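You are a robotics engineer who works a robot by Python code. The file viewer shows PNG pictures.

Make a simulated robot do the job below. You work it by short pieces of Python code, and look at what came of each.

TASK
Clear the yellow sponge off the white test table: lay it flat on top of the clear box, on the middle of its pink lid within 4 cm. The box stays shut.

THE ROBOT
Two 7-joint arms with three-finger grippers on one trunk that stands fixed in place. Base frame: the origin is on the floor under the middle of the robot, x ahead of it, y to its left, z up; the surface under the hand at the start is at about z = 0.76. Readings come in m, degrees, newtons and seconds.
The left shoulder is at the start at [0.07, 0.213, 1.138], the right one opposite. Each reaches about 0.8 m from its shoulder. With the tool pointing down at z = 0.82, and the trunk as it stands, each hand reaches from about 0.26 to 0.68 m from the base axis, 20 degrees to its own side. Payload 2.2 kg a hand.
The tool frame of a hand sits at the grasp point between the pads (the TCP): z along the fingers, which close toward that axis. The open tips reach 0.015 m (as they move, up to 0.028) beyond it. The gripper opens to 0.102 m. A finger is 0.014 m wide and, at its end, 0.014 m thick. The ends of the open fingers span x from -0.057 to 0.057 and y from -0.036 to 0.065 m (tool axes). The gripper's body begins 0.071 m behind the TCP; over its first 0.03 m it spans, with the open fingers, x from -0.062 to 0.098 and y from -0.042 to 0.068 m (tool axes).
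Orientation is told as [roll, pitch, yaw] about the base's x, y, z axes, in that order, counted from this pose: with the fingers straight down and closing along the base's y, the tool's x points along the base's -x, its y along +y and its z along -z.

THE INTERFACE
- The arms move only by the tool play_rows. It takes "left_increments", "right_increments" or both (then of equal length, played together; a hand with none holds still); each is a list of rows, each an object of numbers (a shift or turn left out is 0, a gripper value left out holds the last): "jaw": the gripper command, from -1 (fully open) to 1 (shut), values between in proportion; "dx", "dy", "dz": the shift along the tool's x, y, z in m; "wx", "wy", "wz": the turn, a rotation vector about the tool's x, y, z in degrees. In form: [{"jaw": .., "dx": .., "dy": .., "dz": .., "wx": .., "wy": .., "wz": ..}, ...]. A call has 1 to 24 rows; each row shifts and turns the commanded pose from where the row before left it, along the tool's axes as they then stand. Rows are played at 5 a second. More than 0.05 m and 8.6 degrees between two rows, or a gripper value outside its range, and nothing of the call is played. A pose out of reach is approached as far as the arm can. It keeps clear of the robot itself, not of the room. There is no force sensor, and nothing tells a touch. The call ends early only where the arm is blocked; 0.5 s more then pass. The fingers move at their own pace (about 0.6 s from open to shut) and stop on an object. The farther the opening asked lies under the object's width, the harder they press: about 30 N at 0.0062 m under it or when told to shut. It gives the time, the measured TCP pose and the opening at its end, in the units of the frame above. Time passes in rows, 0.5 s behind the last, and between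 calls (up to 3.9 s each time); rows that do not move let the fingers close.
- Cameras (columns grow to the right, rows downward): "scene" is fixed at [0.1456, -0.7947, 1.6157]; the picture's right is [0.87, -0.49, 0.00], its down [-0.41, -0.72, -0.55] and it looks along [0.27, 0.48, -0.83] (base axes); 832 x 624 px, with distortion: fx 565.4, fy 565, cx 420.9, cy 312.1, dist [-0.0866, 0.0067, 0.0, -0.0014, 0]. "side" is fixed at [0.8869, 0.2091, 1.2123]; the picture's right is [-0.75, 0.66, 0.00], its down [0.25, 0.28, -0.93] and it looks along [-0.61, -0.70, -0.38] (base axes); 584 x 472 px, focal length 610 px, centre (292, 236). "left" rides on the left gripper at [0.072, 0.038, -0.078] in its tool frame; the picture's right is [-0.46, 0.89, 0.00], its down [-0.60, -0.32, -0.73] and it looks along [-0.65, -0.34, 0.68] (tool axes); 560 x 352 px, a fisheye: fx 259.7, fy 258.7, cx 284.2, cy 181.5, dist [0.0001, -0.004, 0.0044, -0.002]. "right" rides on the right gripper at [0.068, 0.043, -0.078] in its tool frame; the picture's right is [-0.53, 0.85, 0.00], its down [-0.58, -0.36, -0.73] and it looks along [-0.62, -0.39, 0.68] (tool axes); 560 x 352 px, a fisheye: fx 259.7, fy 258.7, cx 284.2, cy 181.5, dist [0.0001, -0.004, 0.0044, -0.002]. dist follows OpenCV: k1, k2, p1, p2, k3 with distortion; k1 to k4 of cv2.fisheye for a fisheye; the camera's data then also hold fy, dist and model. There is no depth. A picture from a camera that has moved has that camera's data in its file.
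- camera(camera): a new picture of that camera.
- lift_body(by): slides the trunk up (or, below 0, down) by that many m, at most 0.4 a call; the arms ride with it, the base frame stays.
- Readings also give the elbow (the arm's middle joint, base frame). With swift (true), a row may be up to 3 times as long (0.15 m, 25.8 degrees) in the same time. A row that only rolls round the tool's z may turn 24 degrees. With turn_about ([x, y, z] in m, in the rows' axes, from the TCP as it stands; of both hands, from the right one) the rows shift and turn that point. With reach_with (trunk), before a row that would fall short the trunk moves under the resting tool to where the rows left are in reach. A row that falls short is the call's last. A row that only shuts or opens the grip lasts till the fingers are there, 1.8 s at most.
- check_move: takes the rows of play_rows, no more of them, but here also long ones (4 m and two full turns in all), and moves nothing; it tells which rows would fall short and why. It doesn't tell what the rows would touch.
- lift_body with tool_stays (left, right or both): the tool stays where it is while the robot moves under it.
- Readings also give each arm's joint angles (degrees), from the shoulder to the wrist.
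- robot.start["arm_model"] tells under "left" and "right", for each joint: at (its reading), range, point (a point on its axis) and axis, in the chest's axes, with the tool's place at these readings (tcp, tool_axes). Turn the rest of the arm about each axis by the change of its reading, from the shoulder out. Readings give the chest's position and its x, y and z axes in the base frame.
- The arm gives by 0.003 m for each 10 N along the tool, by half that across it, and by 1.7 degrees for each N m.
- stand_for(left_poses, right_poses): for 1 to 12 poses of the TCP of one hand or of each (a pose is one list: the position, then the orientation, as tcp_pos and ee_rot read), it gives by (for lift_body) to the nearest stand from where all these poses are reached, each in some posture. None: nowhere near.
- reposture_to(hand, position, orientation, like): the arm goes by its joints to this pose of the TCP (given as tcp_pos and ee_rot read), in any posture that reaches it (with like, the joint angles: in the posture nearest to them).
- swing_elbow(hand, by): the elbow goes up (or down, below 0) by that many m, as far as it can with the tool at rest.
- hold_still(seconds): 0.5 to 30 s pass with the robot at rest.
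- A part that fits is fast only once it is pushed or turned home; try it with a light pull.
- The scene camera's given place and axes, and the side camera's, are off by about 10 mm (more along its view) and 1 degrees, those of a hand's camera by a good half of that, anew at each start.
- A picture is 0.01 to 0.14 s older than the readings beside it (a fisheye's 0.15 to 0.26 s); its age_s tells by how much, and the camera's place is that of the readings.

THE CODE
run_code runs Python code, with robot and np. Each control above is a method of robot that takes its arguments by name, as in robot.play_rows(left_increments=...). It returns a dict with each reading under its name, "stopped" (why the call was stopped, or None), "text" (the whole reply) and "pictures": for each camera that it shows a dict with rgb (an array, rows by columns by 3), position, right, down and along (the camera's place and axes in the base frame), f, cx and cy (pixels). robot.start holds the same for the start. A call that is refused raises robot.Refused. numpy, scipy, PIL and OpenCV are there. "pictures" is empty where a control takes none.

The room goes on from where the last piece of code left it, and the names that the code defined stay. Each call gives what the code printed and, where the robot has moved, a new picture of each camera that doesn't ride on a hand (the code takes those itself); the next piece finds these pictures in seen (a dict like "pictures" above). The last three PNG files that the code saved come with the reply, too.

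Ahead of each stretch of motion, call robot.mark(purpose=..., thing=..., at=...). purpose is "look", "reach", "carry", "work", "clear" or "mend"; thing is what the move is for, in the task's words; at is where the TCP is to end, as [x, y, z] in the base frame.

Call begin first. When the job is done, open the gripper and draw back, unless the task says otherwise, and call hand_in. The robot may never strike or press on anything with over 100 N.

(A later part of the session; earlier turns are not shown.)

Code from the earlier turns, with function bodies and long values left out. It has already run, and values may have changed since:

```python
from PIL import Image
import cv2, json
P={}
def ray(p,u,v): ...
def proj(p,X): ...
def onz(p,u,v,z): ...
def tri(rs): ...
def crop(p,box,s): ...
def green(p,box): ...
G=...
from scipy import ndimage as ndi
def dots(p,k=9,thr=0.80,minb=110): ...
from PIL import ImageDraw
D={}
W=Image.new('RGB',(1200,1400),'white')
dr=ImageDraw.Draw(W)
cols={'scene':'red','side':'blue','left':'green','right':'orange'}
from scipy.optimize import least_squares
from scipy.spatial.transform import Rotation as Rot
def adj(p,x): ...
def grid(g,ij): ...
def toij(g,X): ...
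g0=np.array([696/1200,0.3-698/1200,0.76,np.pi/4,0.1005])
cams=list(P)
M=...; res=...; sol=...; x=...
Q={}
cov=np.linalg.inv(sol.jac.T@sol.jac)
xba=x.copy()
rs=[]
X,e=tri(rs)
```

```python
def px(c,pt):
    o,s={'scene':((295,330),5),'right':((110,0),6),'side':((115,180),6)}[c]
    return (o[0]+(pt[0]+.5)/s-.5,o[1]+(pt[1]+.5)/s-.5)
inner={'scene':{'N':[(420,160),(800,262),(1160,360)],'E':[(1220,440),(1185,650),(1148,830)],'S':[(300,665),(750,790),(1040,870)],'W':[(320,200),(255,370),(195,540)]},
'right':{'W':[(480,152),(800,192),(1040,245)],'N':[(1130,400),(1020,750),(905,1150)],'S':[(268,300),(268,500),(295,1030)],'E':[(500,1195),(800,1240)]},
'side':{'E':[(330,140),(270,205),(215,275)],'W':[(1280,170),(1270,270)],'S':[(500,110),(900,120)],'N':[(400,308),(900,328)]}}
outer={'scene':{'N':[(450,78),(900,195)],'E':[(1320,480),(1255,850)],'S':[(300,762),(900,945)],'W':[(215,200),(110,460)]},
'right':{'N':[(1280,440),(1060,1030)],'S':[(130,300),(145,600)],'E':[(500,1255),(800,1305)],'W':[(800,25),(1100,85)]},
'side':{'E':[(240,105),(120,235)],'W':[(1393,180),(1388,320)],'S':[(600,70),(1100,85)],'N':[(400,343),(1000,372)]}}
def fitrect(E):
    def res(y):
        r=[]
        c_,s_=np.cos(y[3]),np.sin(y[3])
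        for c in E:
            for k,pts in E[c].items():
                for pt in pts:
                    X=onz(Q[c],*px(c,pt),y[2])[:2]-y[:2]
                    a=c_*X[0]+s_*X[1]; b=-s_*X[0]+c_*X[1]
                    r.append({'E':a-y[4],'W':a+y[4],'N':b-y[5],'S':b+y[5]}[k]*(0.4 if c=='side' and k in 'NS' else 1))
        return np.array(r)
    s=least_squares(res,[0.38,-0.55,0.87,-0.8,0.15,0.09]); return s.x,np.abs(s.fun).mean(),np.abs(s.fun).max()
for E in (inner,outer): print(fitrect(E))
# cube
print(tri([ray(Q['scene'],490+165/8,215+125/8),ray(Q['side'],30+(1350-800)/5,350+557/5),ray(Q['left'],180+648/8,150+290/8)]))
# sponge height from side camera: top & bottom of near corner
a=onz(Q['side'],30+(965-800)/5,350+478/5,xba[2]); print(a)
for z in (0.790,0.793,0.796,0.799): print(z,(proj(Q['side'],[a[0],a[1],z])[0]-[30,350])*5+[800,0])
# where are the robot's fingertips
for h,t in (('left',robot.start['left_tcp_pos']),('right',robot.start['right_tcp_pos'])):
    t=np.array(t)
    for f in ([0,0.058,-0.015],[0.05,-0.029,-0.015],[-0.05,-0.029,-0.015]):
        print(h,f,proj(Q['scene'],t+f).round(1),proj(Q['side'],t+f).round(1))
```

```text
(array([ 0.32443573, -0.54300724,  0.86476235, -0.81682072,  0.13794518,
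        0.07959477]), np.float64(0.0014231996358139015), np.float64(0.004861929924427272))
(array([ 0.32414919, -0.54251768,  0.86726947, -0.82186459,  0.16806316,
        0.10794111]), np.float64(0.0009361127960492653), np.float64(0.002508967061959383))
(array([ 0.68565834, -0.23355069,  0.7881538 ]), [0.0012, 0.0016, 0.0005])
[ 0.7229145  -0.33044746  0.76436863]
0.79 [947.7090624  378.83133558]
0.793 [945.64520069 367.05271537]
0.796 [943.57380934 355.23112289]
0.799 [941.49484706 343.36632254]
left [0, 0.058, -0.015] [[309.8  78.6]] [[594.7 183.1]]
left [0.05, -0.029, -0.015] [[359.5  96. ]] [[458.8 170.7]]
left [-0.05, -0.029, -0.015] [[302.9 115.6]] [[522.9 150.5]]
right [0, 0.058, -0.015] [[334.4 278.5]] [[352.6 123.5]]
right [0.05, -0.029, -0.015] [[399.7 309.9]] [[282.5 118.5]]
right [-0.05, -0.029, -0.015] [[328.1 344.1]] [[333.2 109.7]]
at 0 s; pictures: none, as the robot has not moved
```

```python
ims=[crop(P['scene'],(275,45,375,145),8),crop(P['scene'],(300,255,410,355),7),crop(P['side'],(270,45,380,145),7),crop(P['side'],(445,85,555,185),7)]
W=Image.new('RGB',(1600,1600))
for i,im in enumerate(ims): W.paste(im,((i%2)*800,(i//2)*800))
W.save('tips.png')
crop(P['scene'],(130,80,380,400),4).save('near.png')
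for z in (0.0,0.3,0.5,0.7,0.9,1.0): print(z,onz(Q['scene'],233,138,z).round(3),proj(Q['side'],onz(Q['scene'],233,138,z)).round(0))
for uv in ((205,457),(372,108),(610,148),(568,551)): print('table',onz(Q['scene'],*uv,0.764).round(3))
# white lights beside the mounts
for a,b in (((711,244),(483/2,546/2)),((717,363),(324/2,514/2))):
    print('light',tri([ray(Q['scene'],*a),ray(Q['left'],*b)]))
print('light side',tri([ray(Q['scene'],720,524),ray(Q['side'],5,221),ray(Q['right'],407/2,(1213-704)/2)]))
am=robot.start['arm_model']['right']; pt=np.array(am['point'])
print(np.linalg.norm(pt[3]-pt[1]),np.linalg.norm(pt[5]-pt[3]),np.linalg.norm(np.array(am['tcp'])-pt[5]))
```

```text
0.0 [0.45  1.368 0.   ] [[-7937. -9964.]]
0.3 [0.394 0.97  0.3  ] [[4866. 5204.]]
0.5 [0.357 0.704 0.5  ] [[2074. 1896.]]
0.7 [0.319 0.439 0.7  ] [[1218.  882.]]
0.9 [0.282 0.173 0.9  ] [[803. 390.]]
1.0 [0.263 0.04  1.   ] [[667. 229.]]
table [ 0.002 -0.366  0.764]
table [0.643 0.285 0.764]
table [ 1.06  -0.122  0.764]
table [ 0.415 -0.772  0.764]
light (array([ 0.97507908, -0.48263821,  0.83342228]), [0.0003, 0.0003])
light (array([ 0.78950557, -0.67161174,  0.83215111]), [0.0003, 0.0003])
light side (array([ 0.60008492, -0.85944211,  0.83255451]), [0.0009, 0.0017, 0.0014])
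0.30294770175725055 0.2798757045547184 0.21350004683840237
at 0 s; pictures: tips.png, near.png
```

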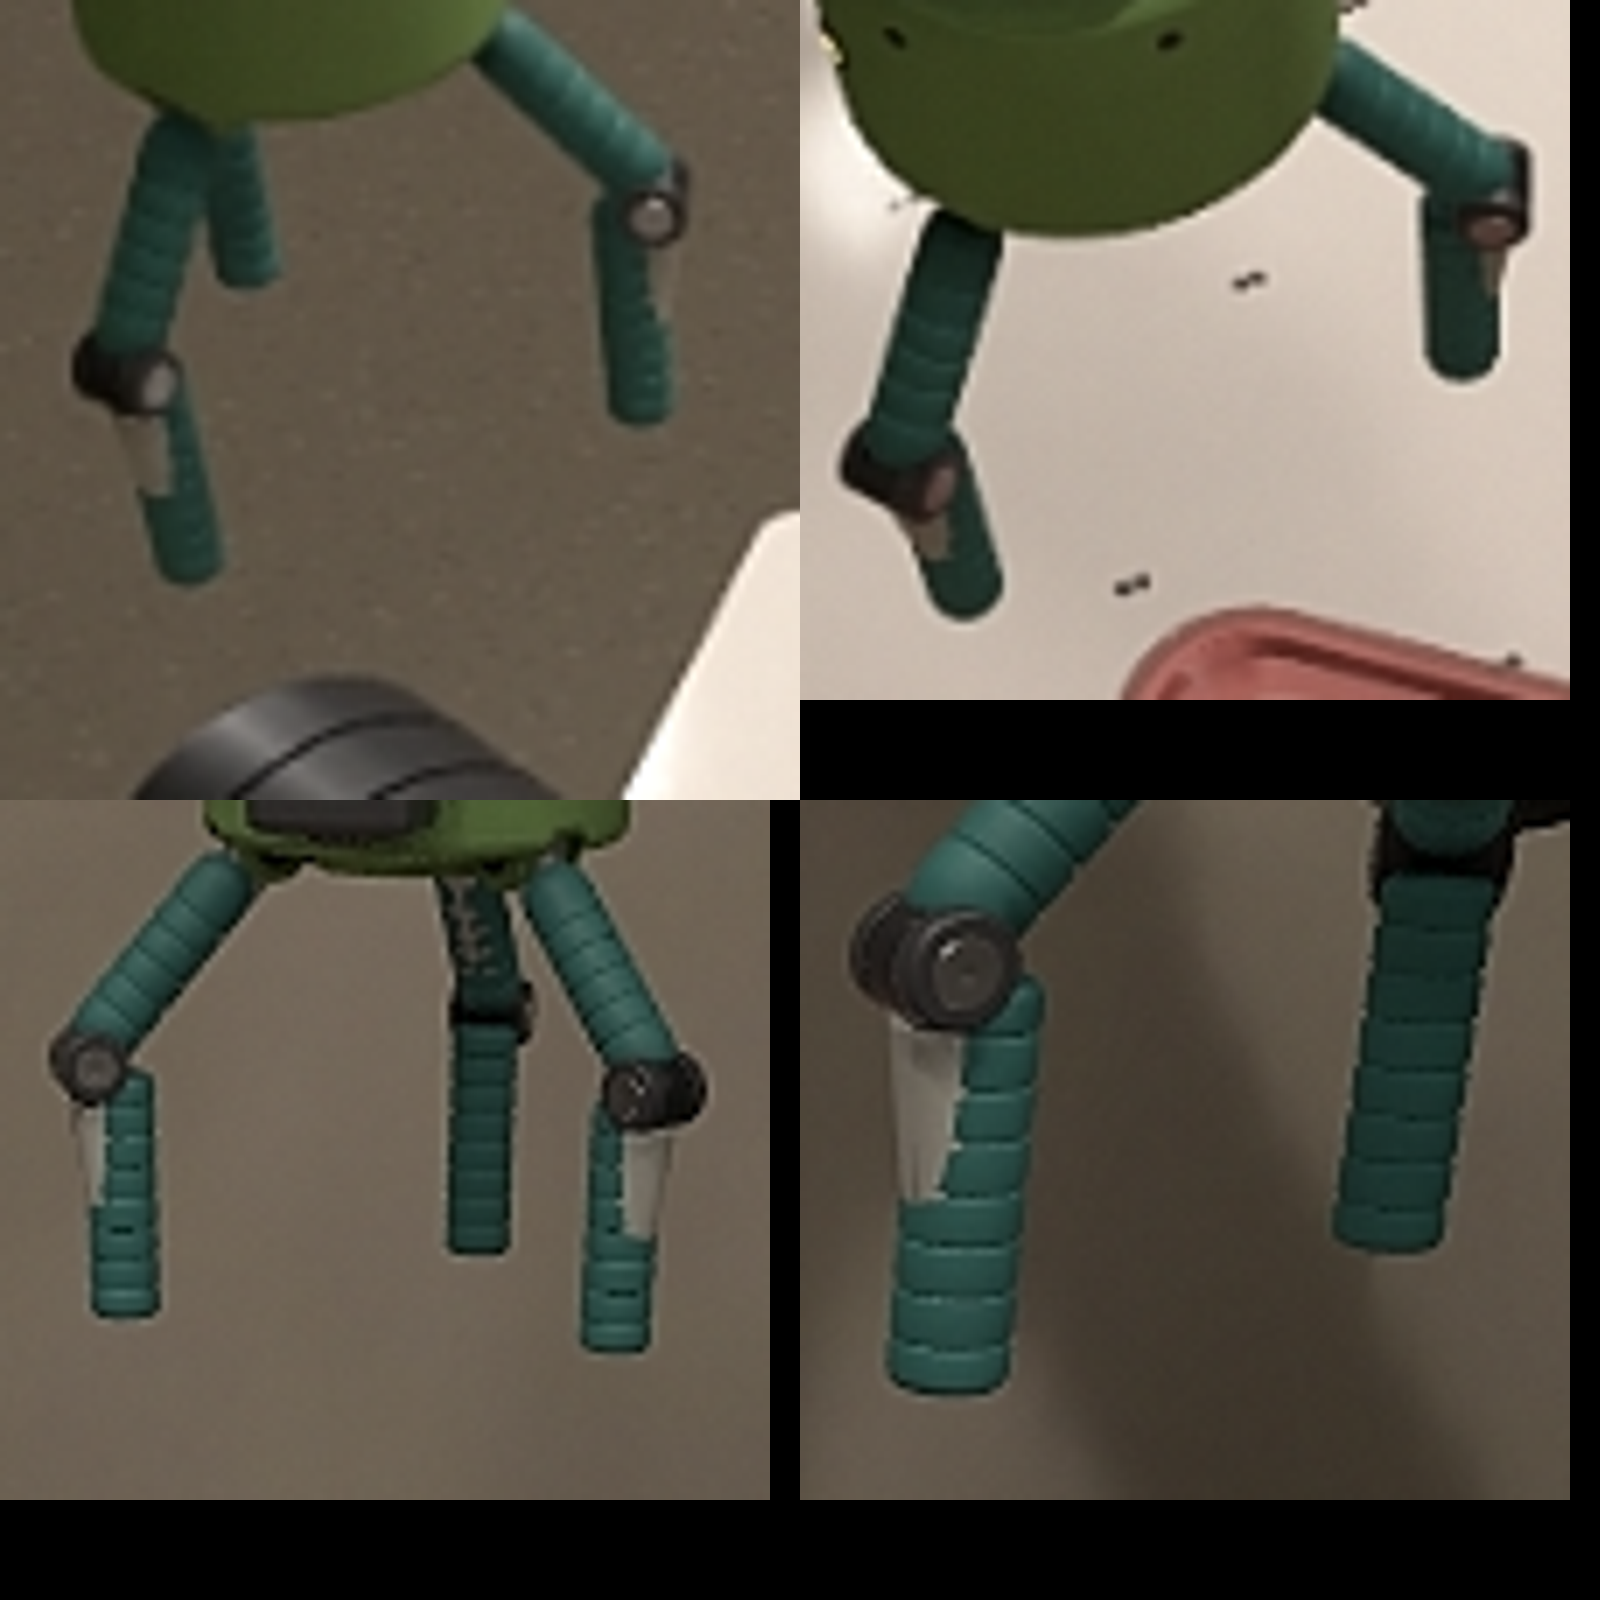

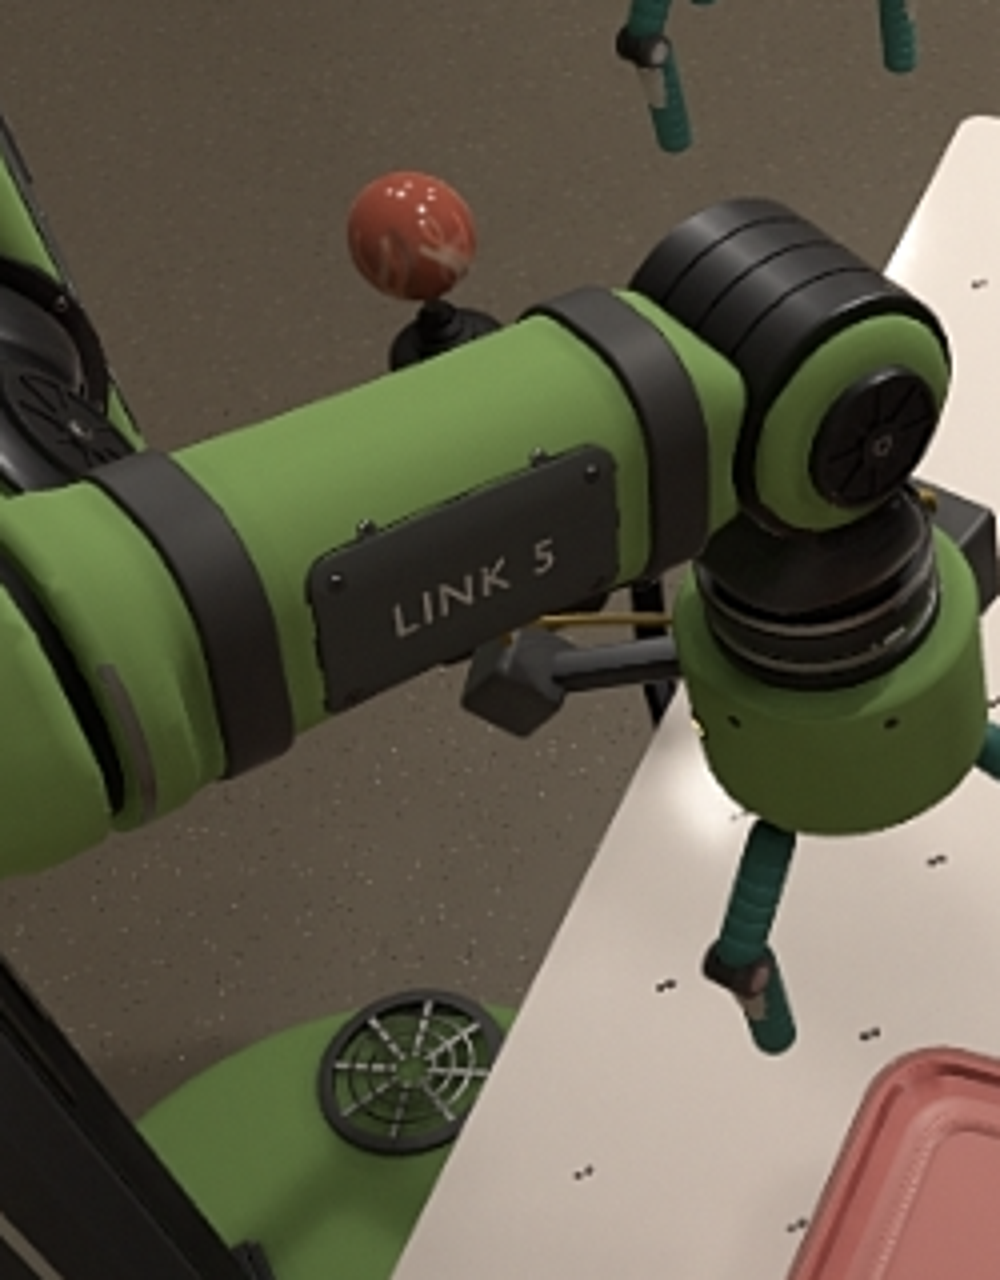

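```python
tl=np.array(robot.start['left_tcp_pos']); tr=np.array(robot.start['right_tcp_pos'])
Rf=0.057
F={'y':np.array([0,Rf,-0.015]),'p':np.array([Rf*.866,-Rf/2,-0.015]),'m':np.array([-Rf*.866,-Rf/2,-0.015])}
def cp(o,s,pt): return np.array([o[0]+(pt[0]+.5)/s-.5,o[1]+(pt[1]+.5)/s-.5])
TIP={'scene':[(tl+F['y'],cp((275,45),8,(247,265))),(tl+F['p'],cp((275,45),8,(641,402))),(tl+F['m'],cp((275,45),8,(190,560))),
 (tr+F['p'],cp((300,255),7,(662,352))),(tr+F['m'],cp((300,255),7,(167,592)))],
 'side':[(tr+F['p'],cp((270,45),7,(126,510))),(tr+F['m'],cp((270,45),7,(479,448))),(tr+F['y'],cp((270,45),7,(616,547))),
 (tl+F['p'],cp((445,85),7,(148,578))),(tl+F['m'],cp((445,85),7,(588,440)))]}
def res2(x):
    r=[res(x)]
    for c in TIP:
        i=cams.index(c); q=adj(P[c],x[5+6*i:11+6*i])
        r.append(((proj(q,np.array([t[0] for t in TIP[c]]))-np.array([t[1] for t in TIP[c]]))/0.6).ravel())
    return np.concatenate(r)
sol=least_squares(res2,xba,loss='soft_l1',f_scale=2,x_scale=0.01); x=sol.x; xba2=x.copy()
print(x[:5].round(4), (sol.fun[-20:]*0.6).round(1))
for i,c in enumerate(cams):
    y=x[5+6*i:11+6*i]; Q[c]=adj(P[c],y)
    e=np.linalg.norm(proj(Q[c],grid(x[:5],M[c][1]))-M[c][0],axis=1)
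    print(c,y[:3].round(4),np.degrees(y[3:]).round(2),np.median(e).round(2),e.max().round(2))
rs=[]
for c,m in G.items():
    v,u=np.nonzero(m); rs.append(ray(Q[c],u.mean(),v.mean()))
X,e=tri(rs); print(X,e)
for c,m in G.items():
    v,u=np.nonzero(m)
    pts=np.array([onz(Q[c],a,b,X[2])[:2] for a,b in zip(u,v)])
    print(c,cv2.minAreaRect((pts*1000).astype(np.float32)))
for E in (inner,outer): print(fitrect(E))
R0=np.diag([-1.,1,-1])
def Rtool(rpy): return Rot.from_euler('xyz',rpy,degrees=True).as_matrix()@R0
def rpy_of(R): return Rot.from_matrix(R@R0.T).as_euler('xyz',degrees=True)
def Rg(az,lean):
    a,t=np.radians(az),np.radians(lean); h=np.array([np.cos(a),np.sin(a),0]); up=np.array([0,0,1.])
    z=np.sin(t)*h-np.cos(t)*up; y=np.cos(t)*h+np.sin(t)*up
    return np.c_[np.cross(y,z),y,z]
for lean in (10,12,14,16,18,20,24):
    R=Rg(-5.5,lean); r=robot.stand_for(right_poses=[[0.683,-0.354,0.793,*rpy_of(R)]])
    print(lean,rpy_of(R).round(1),r['text'])
```

```text
[ 0.584  -0.284   0.7586  0.7929  0.0997] [ 0.8  0.4  0.   0.1  0.9 -0.5 -0.5  0.9  0.2 -0.1  0.6 -0.3 -0.5 -0.
 -0.7 -0.8  1.   0.1 -0.1  0.3]
scene [ 0.0004 -0.0153  0.0193] [ 0.09 -0.26 -0.89] 0.36 2.5
side [ 0.0036 -0.0022 -0.0027] [ 0.24 -0.   -0.33] 0.33 2.31
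left [ 0.0056 -0.0036  0.0003] [0.   0.55 0.25] 0.38 1.0
right [ 0.0035 -0.002  -0.0064] [ 0.02 -0.31 -0.17] 0.42 2.82
[ 0.68515049 -0.36104874  0.78532219] [0.001, 0.0013, 0.0013, 0.0009]
scene ((686.3651733398438, -359.3963317871094), (64.05034637451172, 94.05502319335938), 83.86408233642578)
side ((683.8401489257812, -363.0218200683594), (69.75559997558594, 94.41468811035156), 84.07697296142578)
left ((687.2218017578125, -363.02911376953125), (64.01614379882812, 94.12109375), 85.79443359375)
right ((687.7597045898438, -360.6064453125), (61.59698486328125, 93.67372131347656), 84.39215850830078)
(array([ 0.32781865, -0.55140565,  0.86018613, -0.81903593,  0.13957895,
        0.08050731]), np.float64(0.001385019198624565), np.float64(0.00479492716217772))
(array([ 0.32753993, -0.55089358,  0.86275176, -0.82362784,  0.1700396 ,
        0.10917385]), np.float64(0.000878963784381305), np.float64(0.0023631211911263605))
10 [ 10.    0.  -95.5] by: None
12 [ 12.    0.  -95.5] by: None
14 [ 14.    0.  -95.5] by: None
16 [ 16.    0.  -95.5] by: None
18 [ 18.    0.  -95.5] by: None
20 [ 20.    0.  -95.5] by: None
24 [ 24.    0.  -95.5] by: -0.1
at 0 s; pictures: scene, side
```

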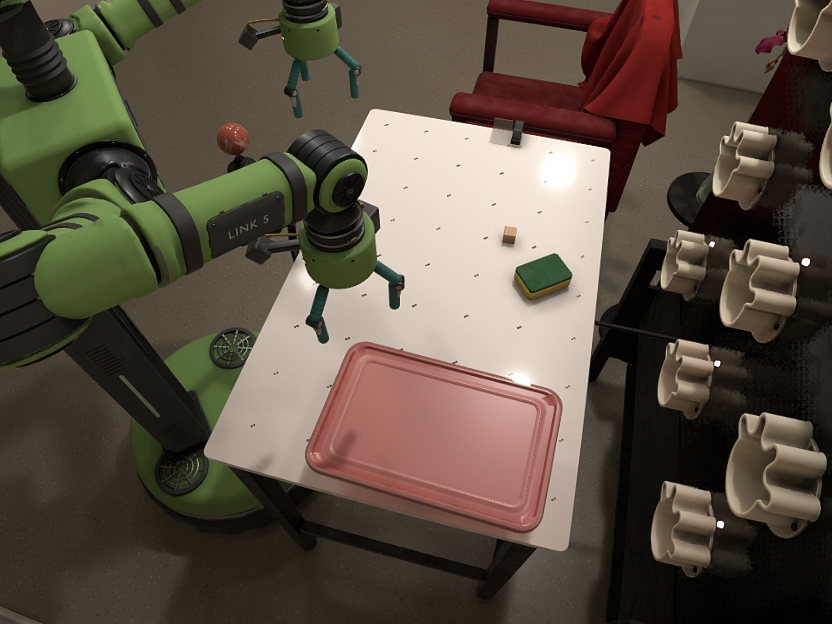

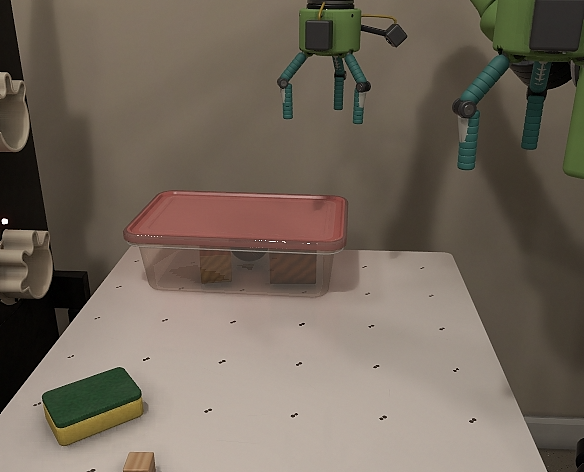

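```python
from scipy.spatial.transform import Slerp
from scipy.interpolate import CubicSpline
def rows_from(p0,R0_,poses,jaws=None):
    rows=[]; p,R=np.array(p0,float),R0_
    for k,(q,S) in enumerate(poses):
        d=R.T@(np.array(q)-p); w=np.degrees(Rot.from_matrix(R.T@S).as_rotvec())
        r=dict(dx=float(d[0]),dy=float(d[1]),dz=float(d[2]),wx=float(w[0]),wy=float(w[1]),wz=float(w[2]))
        if jaws is not None and jaws[k] is not None: r['jaw']=float(jaws[k])
        rows.append(r); p,R=np.array(q,float),S
    return rows
def stats(rows): return [ (round(np.linalg.norm([r['dx'],r['dy'],r['dz']]),3),round(np.linalg.norm([r['wx'],r['wy'],r['wz']]),1)) for r in rows]
def ease(n,a=0.25,b=0.3):
    t=(np.arange(n)+.5)/n; v=np.minimum(1,np.minimum(t/a,(1-t)/b)); return np.cumsum(v)/v.sum()
def bez(C,s):
    C=np.array(C,float); n=len(C)-1
    from math import comb
    t=np.linspace(0,1,400)[:,None]
    B=sum(comb(n,i)*t**i*(1-t)**(n-i)*C[i] for i in range(n+1))
    L=np.r_[0,np.cumsum(np.linalg.norm(np.diff(B,axis=0),axis=1))]; L/=L[-1]
    return np.array([np.interp(s,L,B[:,k]) for k in range(3)]).T
AZ=-5.5; LEAN=20
Rgr=Rg(AZ,LEAN); hdir=np.array([np.cos(np.radians(AZ)),np.sin(np.radians(AZ)),0])
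SP=np.array([0.6865,-0.3615,0.759])
grasp=SP+hdir*0.0075+[0,0,0.036]
hover=grasp-Rgr[:,2]*0.065
p_start=np.array([0.2761,-0.4111,1.0527-0.10])
s=ease(16)
pts=bez([p_start,p_start+[0.2,0.03,0.0],hover-Rgr[:,2]*0.08,hover],s)
sl=Slerp([0,1],Rot.from_matrix([R0,Rgr]))
reach=[(p,sl(t).as_matrix()) for p,t in zip(pts,s)]
rows=rows_from(p_start,R0,reach); print(stats(rows)); print(pts.round(3))
LID=np.array([0.3277,-0.551,0.860])
for az2 in (-47,-5.5):
    Rp=Rg(az2,LEAN); h2=np.array([np.cos(np.radians(az2)),np.sin(np.radians(az2)),0]); place=LID+h2*0.006+[0,0,0.036]
    seq=reach+[(grasp,Rgr),(grasp+[-0.01,0,0.05],Rgr),(np.array([0.58,-0.42,0.94]),Rg(-5.5+(az2+5.5)*0.3,LEAN)),(place+[0,0,0.045],Rp),(place,Rp),(place-Rp[:,2]*0.12,Rp)]
    r=robot.check_move(right_increments=rows_from(p_start,R0,seq)); print(az2,r['text'])
```

```text
[(np.float64(0.005), np.float64(1.0)), (np.float64(0.014), np.float64(3.1)), (np.float64(0.023), np.float64(5.2)), (np.float64(0.032), np.float64(7.3)), (np.float64(0.037), np.float64(8.4)), (np.float64(0.037), np.float64(8.4)), (np.float64(0.037), np.float64(8.4)), (np.float64(0.037), np.float64(8.4)), (np.float64(0.037), np.float64(8.4)), (np.float64(0.037), np.float64(8.4)), (np.float64(0.037), np.float64(8.4)), (np.float64(0.034), np.float64(7.8)), (np.float64(0.027), np.float64(6.1)), (np.float64(0.019), np.float64(4.4)), (np.float64(0.011), np.float64(2.6)), (np.float64(0.004), np.float64(0.9))]
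[[ 0.281 -0.41   0.953]
 [ 0.294 -0.408  0.953]
 [ 0.317 -0.405  0.952]
 [ 0.349 -0.4    0.952]
 [ 0.385 -0.395  0.95 ]
 [ 0.422 -0.39   0.948]
 [ 0.458 -0.384  0.945]
 [ 0.494 -0.379  0.94 ]
 [ 0.53  -0.375  0.934]
 [ 0.566 -0.37   0.926]
 [ 0.6   -0.366  0.915]
 [ 0.631 -0.362  0.9  ]
 [ 0.653 -0.36   0.884]
 [ 0.665 -0.36   0.87 ]
 [ 0.67  -0.36   0.86 ]
 [ 0.672 -0.36   0.856]]
-47 every row is in reach
-5.5 every row is in reach
at 0 s; pictures: scene, side
```

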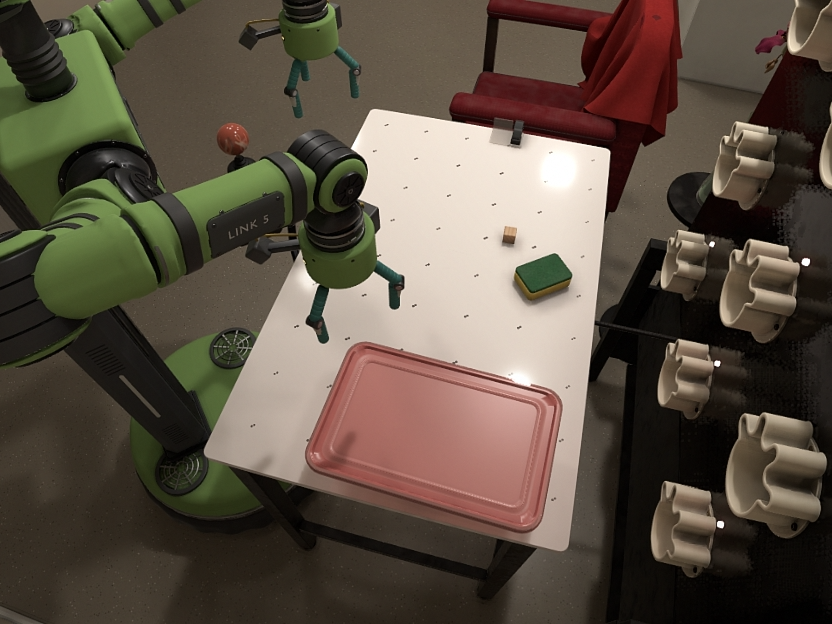

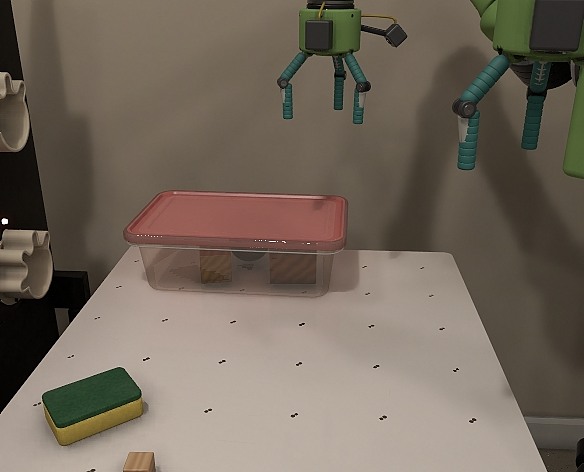

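```python
robot.mark(purpose="reach",thing="yellow sponge",at=[float(v) for v in grasp.round(3)])
r=robot.lift_body(by=-0.10); print(r['text'])
p0=np.array(r['right_tcp_pos']); print(p0-p_start)
assert r['stopped'] is None and np.linalg.norm(p0-p_start)<0.005
r=robot.play_rows(right_increments=rows_from(p_start,R0,reach)); print(r['text']); print(hover)
last=r
H=robot.camera(camera='right')['pictures']['right']
Image.fromarray(H['rgb']).resize((1680,1056),Image.BICUBIC).save('h1.png')
```

```text
time: 1.8
left_tcp_pos: [0.4115, -0.0328, 0.9892]
left_ee_rot: [0.0, 0.0, 0.1]
left_finger_gap: 0.0999
left_joint angles: [101.4, 7.6, -72.0, 89.6, -78.2, 109.1, -94.2]
left_elbow: [0.3641, 0.2244, 1.1073]
right_tcp_pos: [0.2759, -0.4105, 0.9546]
right_ee_rot: [0.0, -0.1, 0.0]
right_finger_gap: 0.0996
right_joint angles: [29.9, 129.2, -25.5, 126.3, 123.1, -78.6, 14.2]
right_elbow: [-0.0005, -0.4572, 1.2073]
trunk travel left (down, up): [-0.575, 0.365]
chest position: [-0.0, 0.0004, 1.0369]
chest axes: [[1.0, 0.0, 0.0002], [0.0, 1.0, 0.0], [-0.0002, 0.0, 1.0]]
[-0.0002  0.0006  0.0019]
time: 7.1
left_tcp_pos: [0.4134, -0.0319, 0.9888]
left_ee_rot: [0.0, 0.0, 0.1]
left_finger_gap: 0.0999
left_joint angles: [101.3, 7.4, -71.7, 89.4, -78.3, 109.5, -94.2]
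left_elbow: [0.3655, 0.225, 1.1026]
right_tcp_pos: [0.6723, -0.3608, 0.8556]
right_ee_rot: [20.1, 0.0, -95.4]
right_finger_gap: 0.0996
right_joint angles: [80.9, 37.4, -62.7, 51.6, 64.9, -82.7, 105.5]
right_elbow: [0.3232, -0.3739, 1.0071]
right joints allow a turn about the tool's z of: [70.0, -280.0]
trunk travel left (down, up): [-0.575, 0.365]
chest position: [-0.0009, -0.0001, 1.0349]
chest axes: [[1.0, 0.0, 0.0], [0.0, 1.0, 0.0], [0.0, 0.0, 1.0]]
[ 0.67183651 -0.36008807  0.85608002]
at 7 s; pictures: scene, side, h1.png
```

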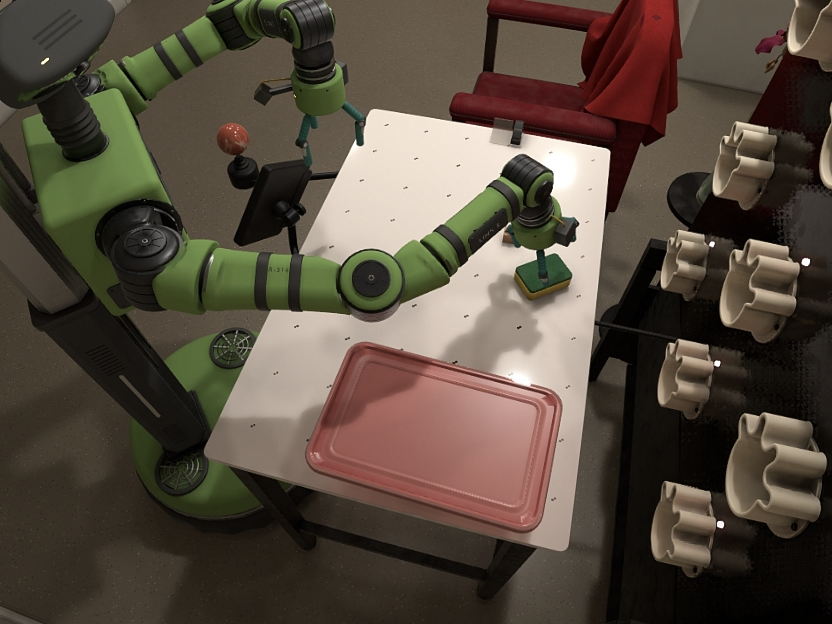

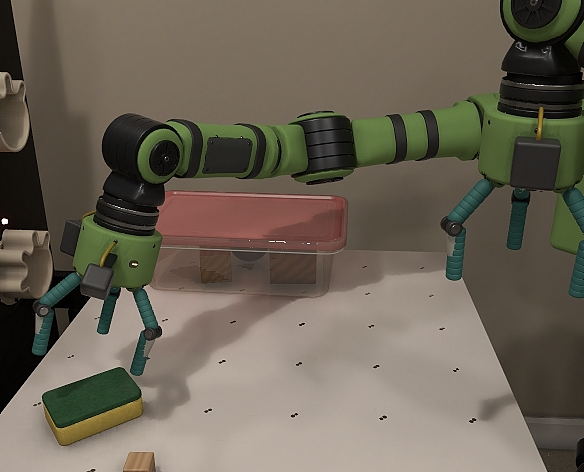

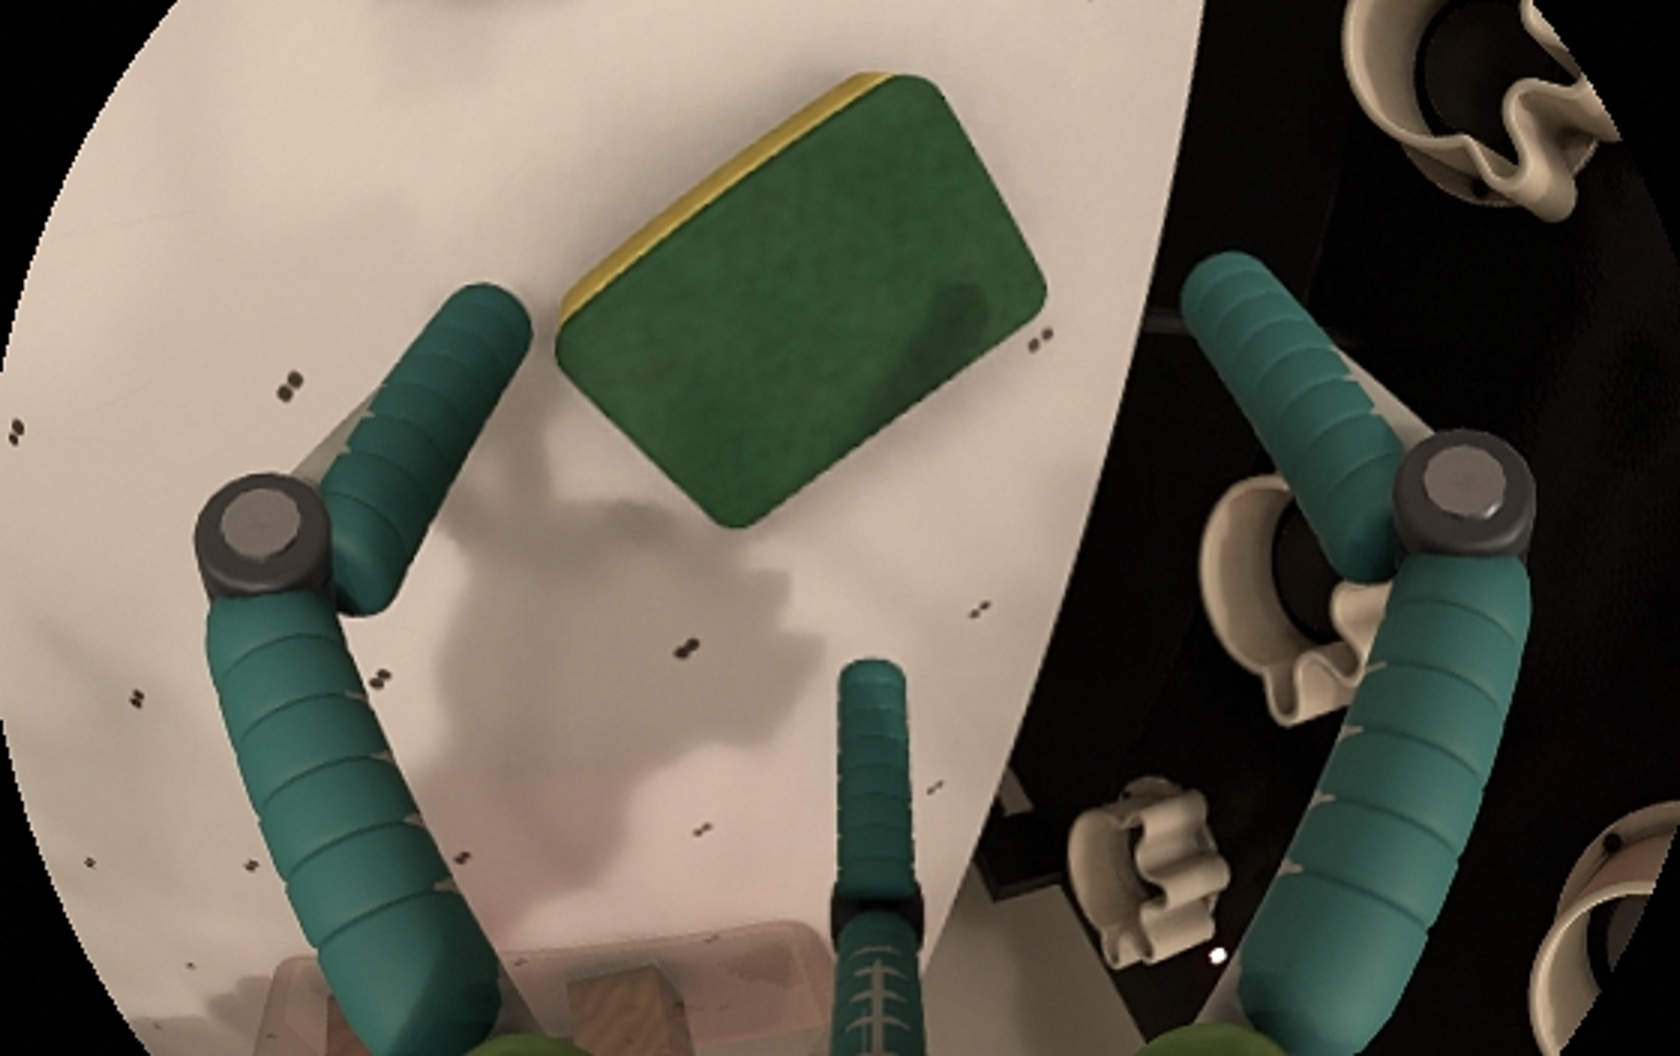

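```python
S1=seen['side']; 
tcp=np.array(last['right_tcp_pos']); Rt=Rtool(last['right_ee_rot'])
im=crop(S1,(10,280,190,472),7); dr=ImageDraw.Draw(im)
for f in ([0,Rf,0.015],[Rf*.866,-Rf/2,0.015],[-Rf*.866,-Rf/2,0.015]):
    u=(proj(Q['side'],tcp+Rt@f)[0]-[10,280]+.5)*7-.5; dr.ellipse((u[0]-4,u[1]-4,u[0]+4,u[1]+4),fill='red')
ndir=np.array([-hdir[1],hdir[0],0])
def box_lines(c,L,Wd,z0,z1):
    out=[]
    for z in (z0,z1):
        cs=[c+a*L/2*hdir+b*Wd/2*ndir for a,b in((1,1),(1,-1),(-1,-1),(-1,1),(1,1))]
        pts=np.vstack([np.linspace(cs[i],cs[i+1],12) for i in range(4)]); pts[:,2]=z; out.append(pts)
    return out
for pts in box_lines(SP,0.093,0.061,0.759,0.789):
    u=(proj(Q['side'],pts)-[10,280]+.5)*7-.5; dr.line([tuple(a) for a in u],fill='cyan')
im.save('s1.png')
# hand camera located by the marks
d=dots(H,k=12,thr=0.8,minb=100); Xd=np.array([onz(H,u,v,xba2[2]) for u,v in d]); ij=toij(xba2[:5],Xd); e=np.linalg.norm(ij-np.round(ij),axis=1)
ok=(e<0.18)&(np.linalg.norm(Xd[:,:2]-SP[:2],axis=1)<0.45)&(d[:,1]<300); print(np.c_[d[ok],ij[ok]].round(2))
dH,ijH=d[ok],np.round(ij[ok])
f=lambda y: np.r_[((proj(adj(H,y),grid(xba2[:5],ijH))-dH)/0.5).ravel(),y[:3]/0.006,y[3:]/np.radians(0.7)]
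so=least_squares(f,np.zeros(6),loss='soft_l1',x_scale=0.01); y=so.x; print(y[:3].round(4),np.degrees(y[3:]).round(2),(so.fun[:-6]*.5).round(1))
HQ=adj(H,y)
im=Image.fromarray(H['rgb']).resize((1680,1056),Image.BICUBIC); dr=ImageDraw.Draw(im)
for pts in box_lines(SP,0.093,0.061,0.759,0.789):
    u=(proj(HQ,pts)+.5)*3-.5; dr.line([tuple(a) for a in u],fill='cyan')
for fpt in ([0,Rf,0.015],[Rf*.866,-Rf/2,0.015],[-Rf*.866,-Rf/2,0.015]):
    for cam,col in((HQ,'red'),(H,'yellow')):
        u=(proj(cam,tcp+Rt@fpt)[0]+.5)*3-.5; dr.ellipse((u[0]-4,u[1]-4,u[0]+4,u[1]+4),fill=col)
im.save('h1.png')
a=H['rgb'].astype(int); m=(a[...,1]>a[...,0]+8)&(a[...,1]>a[...,2]+12); m[:,:182]=0; m[:,355:]=0; m[180:]=0
m=ndi.binary_opening(m,iterations=1); v,u=np.nonzero(m)
for cam in (H,HQ):
    for z in (0.787,0.789,0.791):
        pts=np.array([onz(cam,a_,b_,z)[:2] for a_,b_ in zip(u[::1],v[::1])]); print(z,cv2.minAreaRect((pts*1000).astype(np.float32)))
```

```text
[[ 3.4634e+02  1.1285e+02  0.0000e+00 -2.0400e+00]
 [ 9.6230e+01  1.2842e+02  0.0000e+00  2.0000e-02]
 [ 4.9900e+00  1.4345e+02  3.0000e-02  1.0300e+00]
 [ 3.2622e+02  2.0272e+02 -1.0000e+00 -2.0300e+00]
 [ 2.2851e+02  2.1586e+02 -1.0100e+00 -1.0000e+00]
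 [ 1.2623e+02  2.2599e+02 -1.0000e+00  2.0000e-02]
 [ 4.5270e+01  2.3259e+02 -1.0100e+00  1.0400e+00]
 [ 3.1113e+02  2.6216e+02 -2.0300e+00 -2.0300e+00]
 [ 2.3373e+02  2.7614e+02 -2.0300e+00 -1.0000e+00]
 [ 1.5368e+02  2.8551e+02 -2.0400e+00  2.0000e-02]
 [ 2.9540e+01  2.8715e+02 -2.0400e+00  2.0700e+00]
 [ 8.3420e+01  2.8811e+02 -2.0300e+00  1.0400e+00]]
[-0.0025 -0.0011 -0.0044] [-0.15  0.    0.13] [-0.3 -0.8 -0.1 -1.1 -0.   1.9 -0.2  0.6  0.6  0.2  0.6  0.5  0.1 -0.2
 -0.2  0.1  0.2  0.1 -0.1 -0.3 -0.4 -0.4  0.   0. ]
0.787 ((687.0341186523438, -361.58392333984375), (67.30252838134766, 97.71340942382812), 83.87062072753906)
0.789 ((687.0924682617188, -360.7235412597656), (66.44189453125, 96.46388244628906), 83.87065124511719)
0.791 ((687.1508178710938, -359.86309814453125), (65.58125305175781, 95.21434783935547), 83.87062072753906)
0.787 ((684.7769165039062, -361.2367858886719), (65.54202270507812, 95.02862548828125), 83.99547576904297)
0.789 ((684.83349609375, -360.36968994140625), (64.67940521240234, 93.77789306640625), 83.99545288085938)
0.791 ((684.89013671875, -359.5025329589844), (63.81681442260742, 92.52725219726562), 83.99547576904297)
at 7 s; pictures: s1.png, h1.png
```

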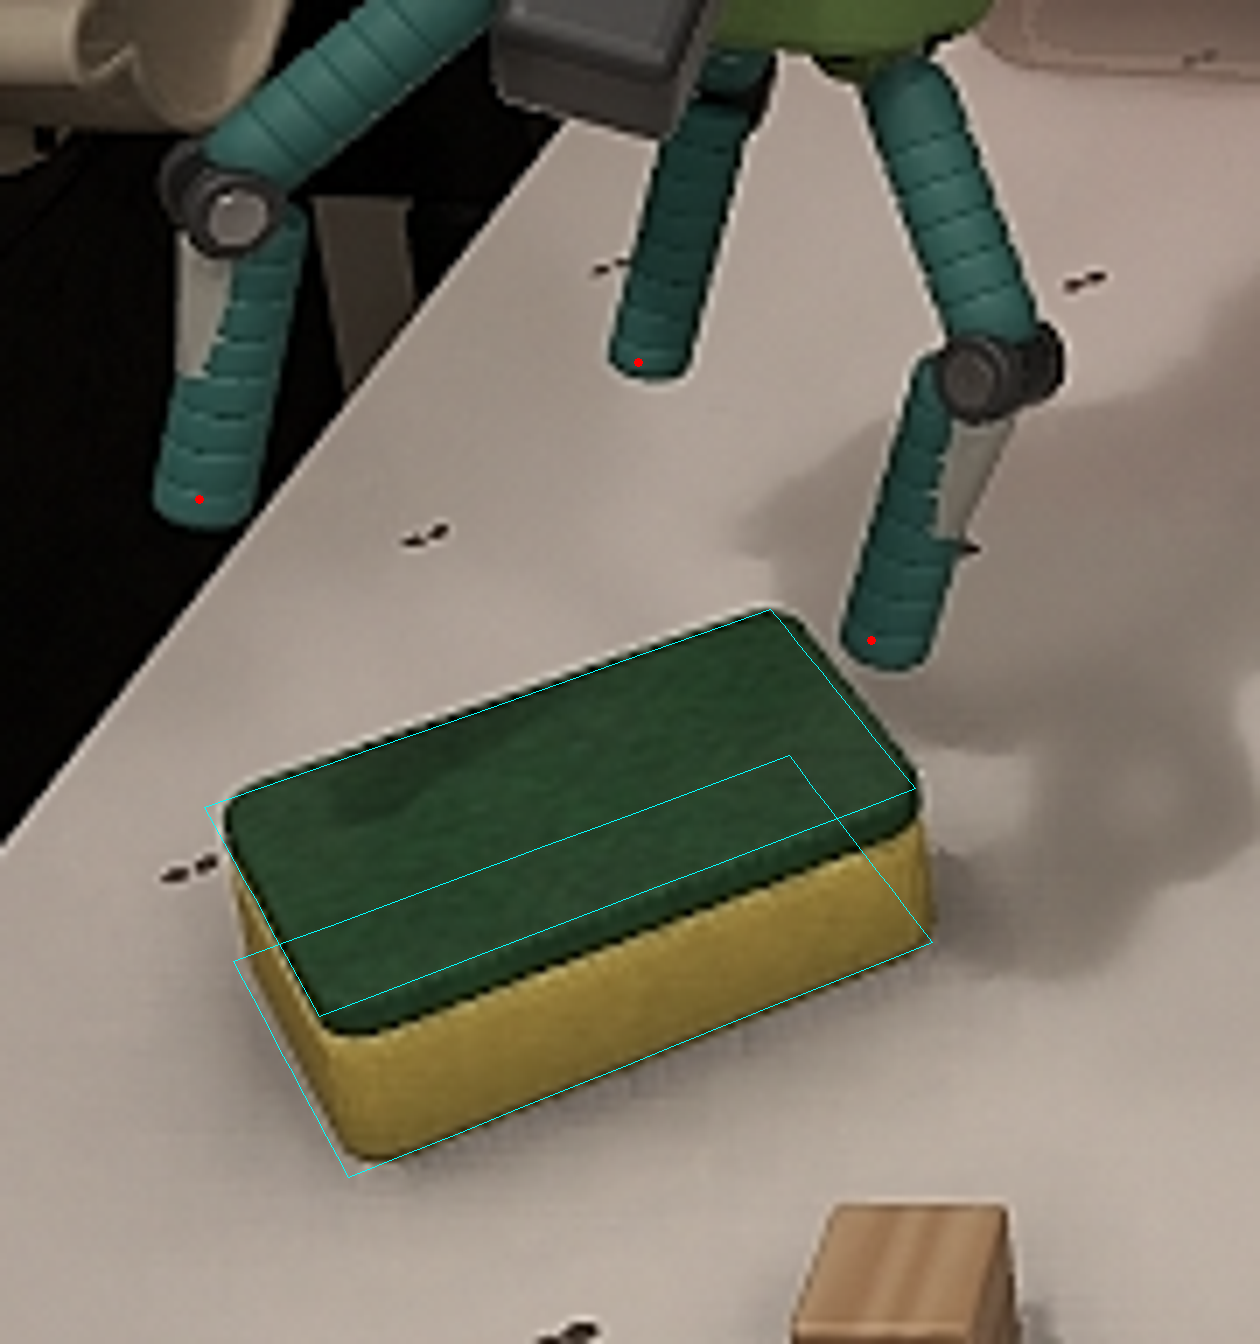

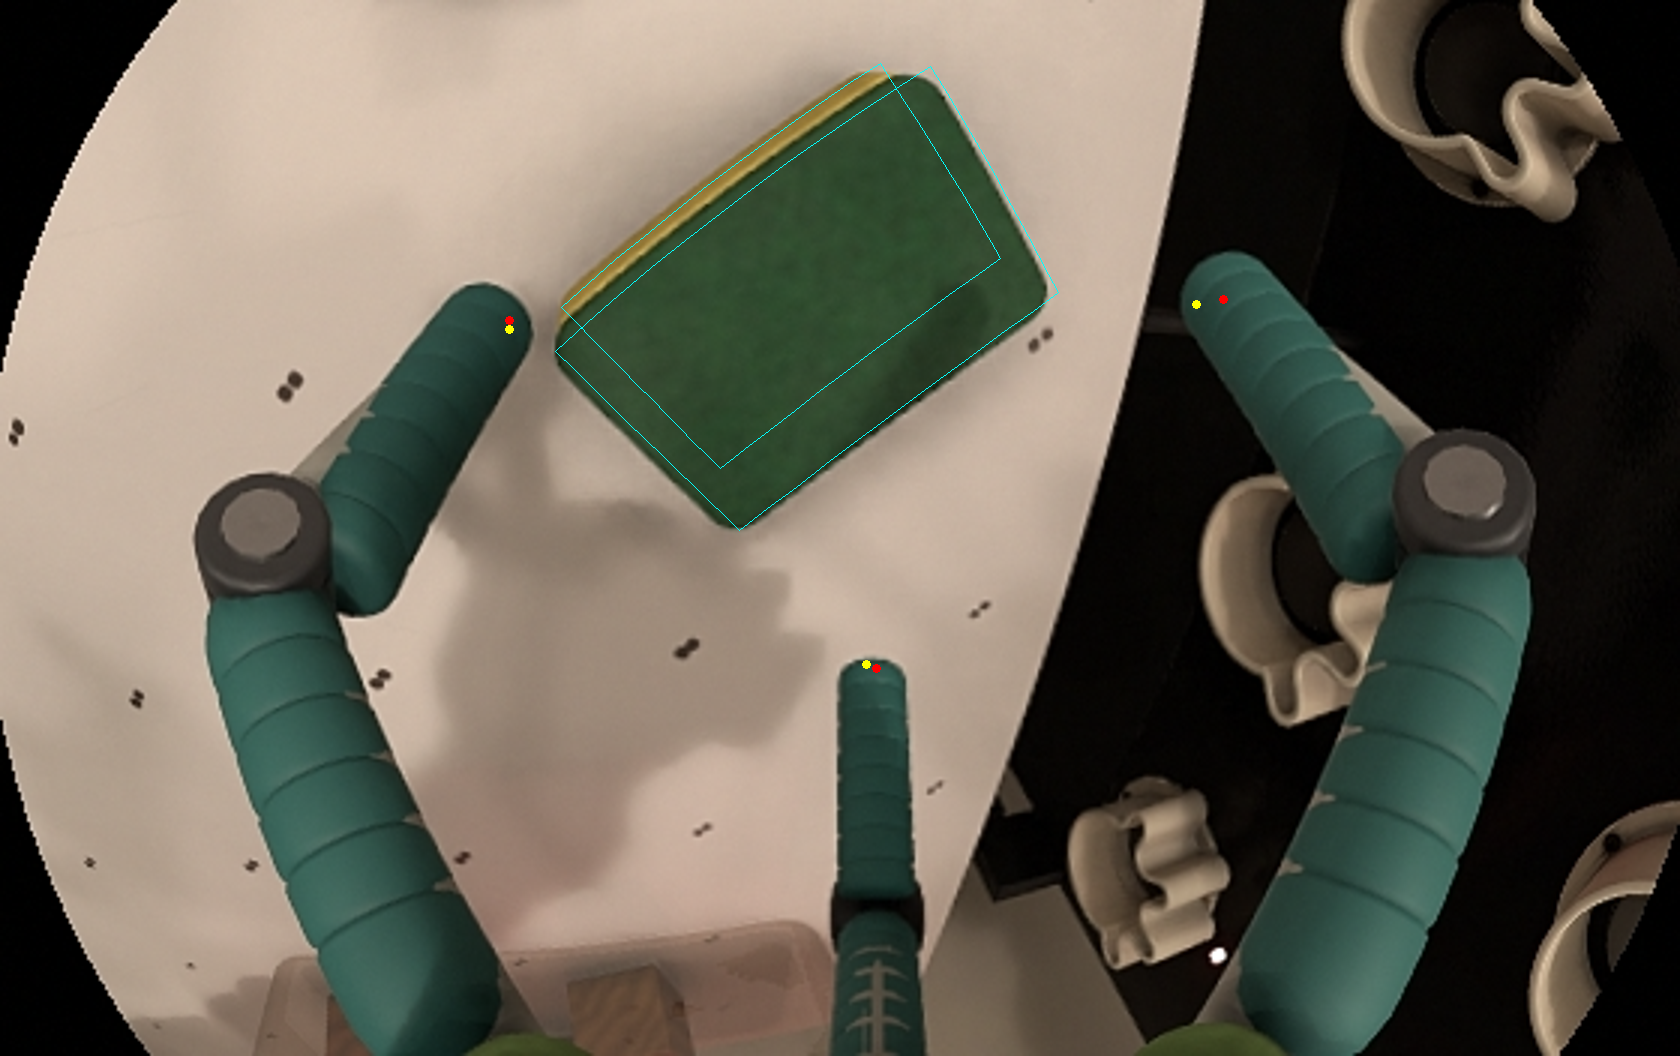

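```python
SP=np.array([0.6863,-0.3608,0.759])
Rg2=Rg(-5.9,LEAN)
grasp=SP+hdir*0.006+[0,0,0.036]
s=ease(6,0.25,0.45); sl=Slerp([0,1],Rot.from_matrix([Rgr,Rg2]))
poses=[(hover+(grasp-hover)*t,sl(t).as_matrix()) for t in s]
rows=rows_from(hover,Rgr,poses)+[{},{"jaw":-0.3},{}]
rows[6]={"dz":0.0}; rows[8]={"dz":0.0}
robot.mark(purpose="reach",thing="yellow sponge",at=[float(v) for v in grasp.round(3)])
r=robot.play_rows(right_increments=rows); print(r['text'],grasp); last=r
H2=robot.camera(camera='right')['pictures']['right']; S2=robot.camera(camera='side')['pictures']['side']
Image.fromarray(H2['rgb']).resize((1680,1056),Image.BICUBIC).save('h2.png')
crop(S2,(0,280,190,472),7).save('s2.png')
```

```text
time: 9.7
left_tcp_pos: [0.413, -0.0317, 0.9889]
left_ee_rot: [0.0, 0.0, 0.1]
left_finger_gap: 0.0999
left_joint angles: [101.3, 7.4, -71.7, 89.4, -78.3, 109.5, -94.2]
left_elbow: [0.3655, 0.225, 1.1026]
right_tcp_pos: [0.6926, -0.3615, 0.7967]
right_ee_rot: [20.2, 0.0, -95.9]
right_finger_gap: 0.0648
right_joint angles: [77.7, 30.2, -62.3, 36.8, 63.3, -74.0, 99.4]
right_elbow: [0.3391, -0.3412, 0.987]
right joints allow a turn about the tool's z of: [70.0, -270.0]
trunk travel left (down, up): [-0.575, 0.365]
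chest position: [-0.0013, 0.0001, 1.0349]
chest axes: [[1.0, 0.0, 0.0004], [0.0, 1.0, -0.0002], [-0.0004, 0.0002, 1.0]] [ 0.69227238 -0.36137507  0.795     ]
at 10 s; pictures: scene, side, h2.png, s2.png
```

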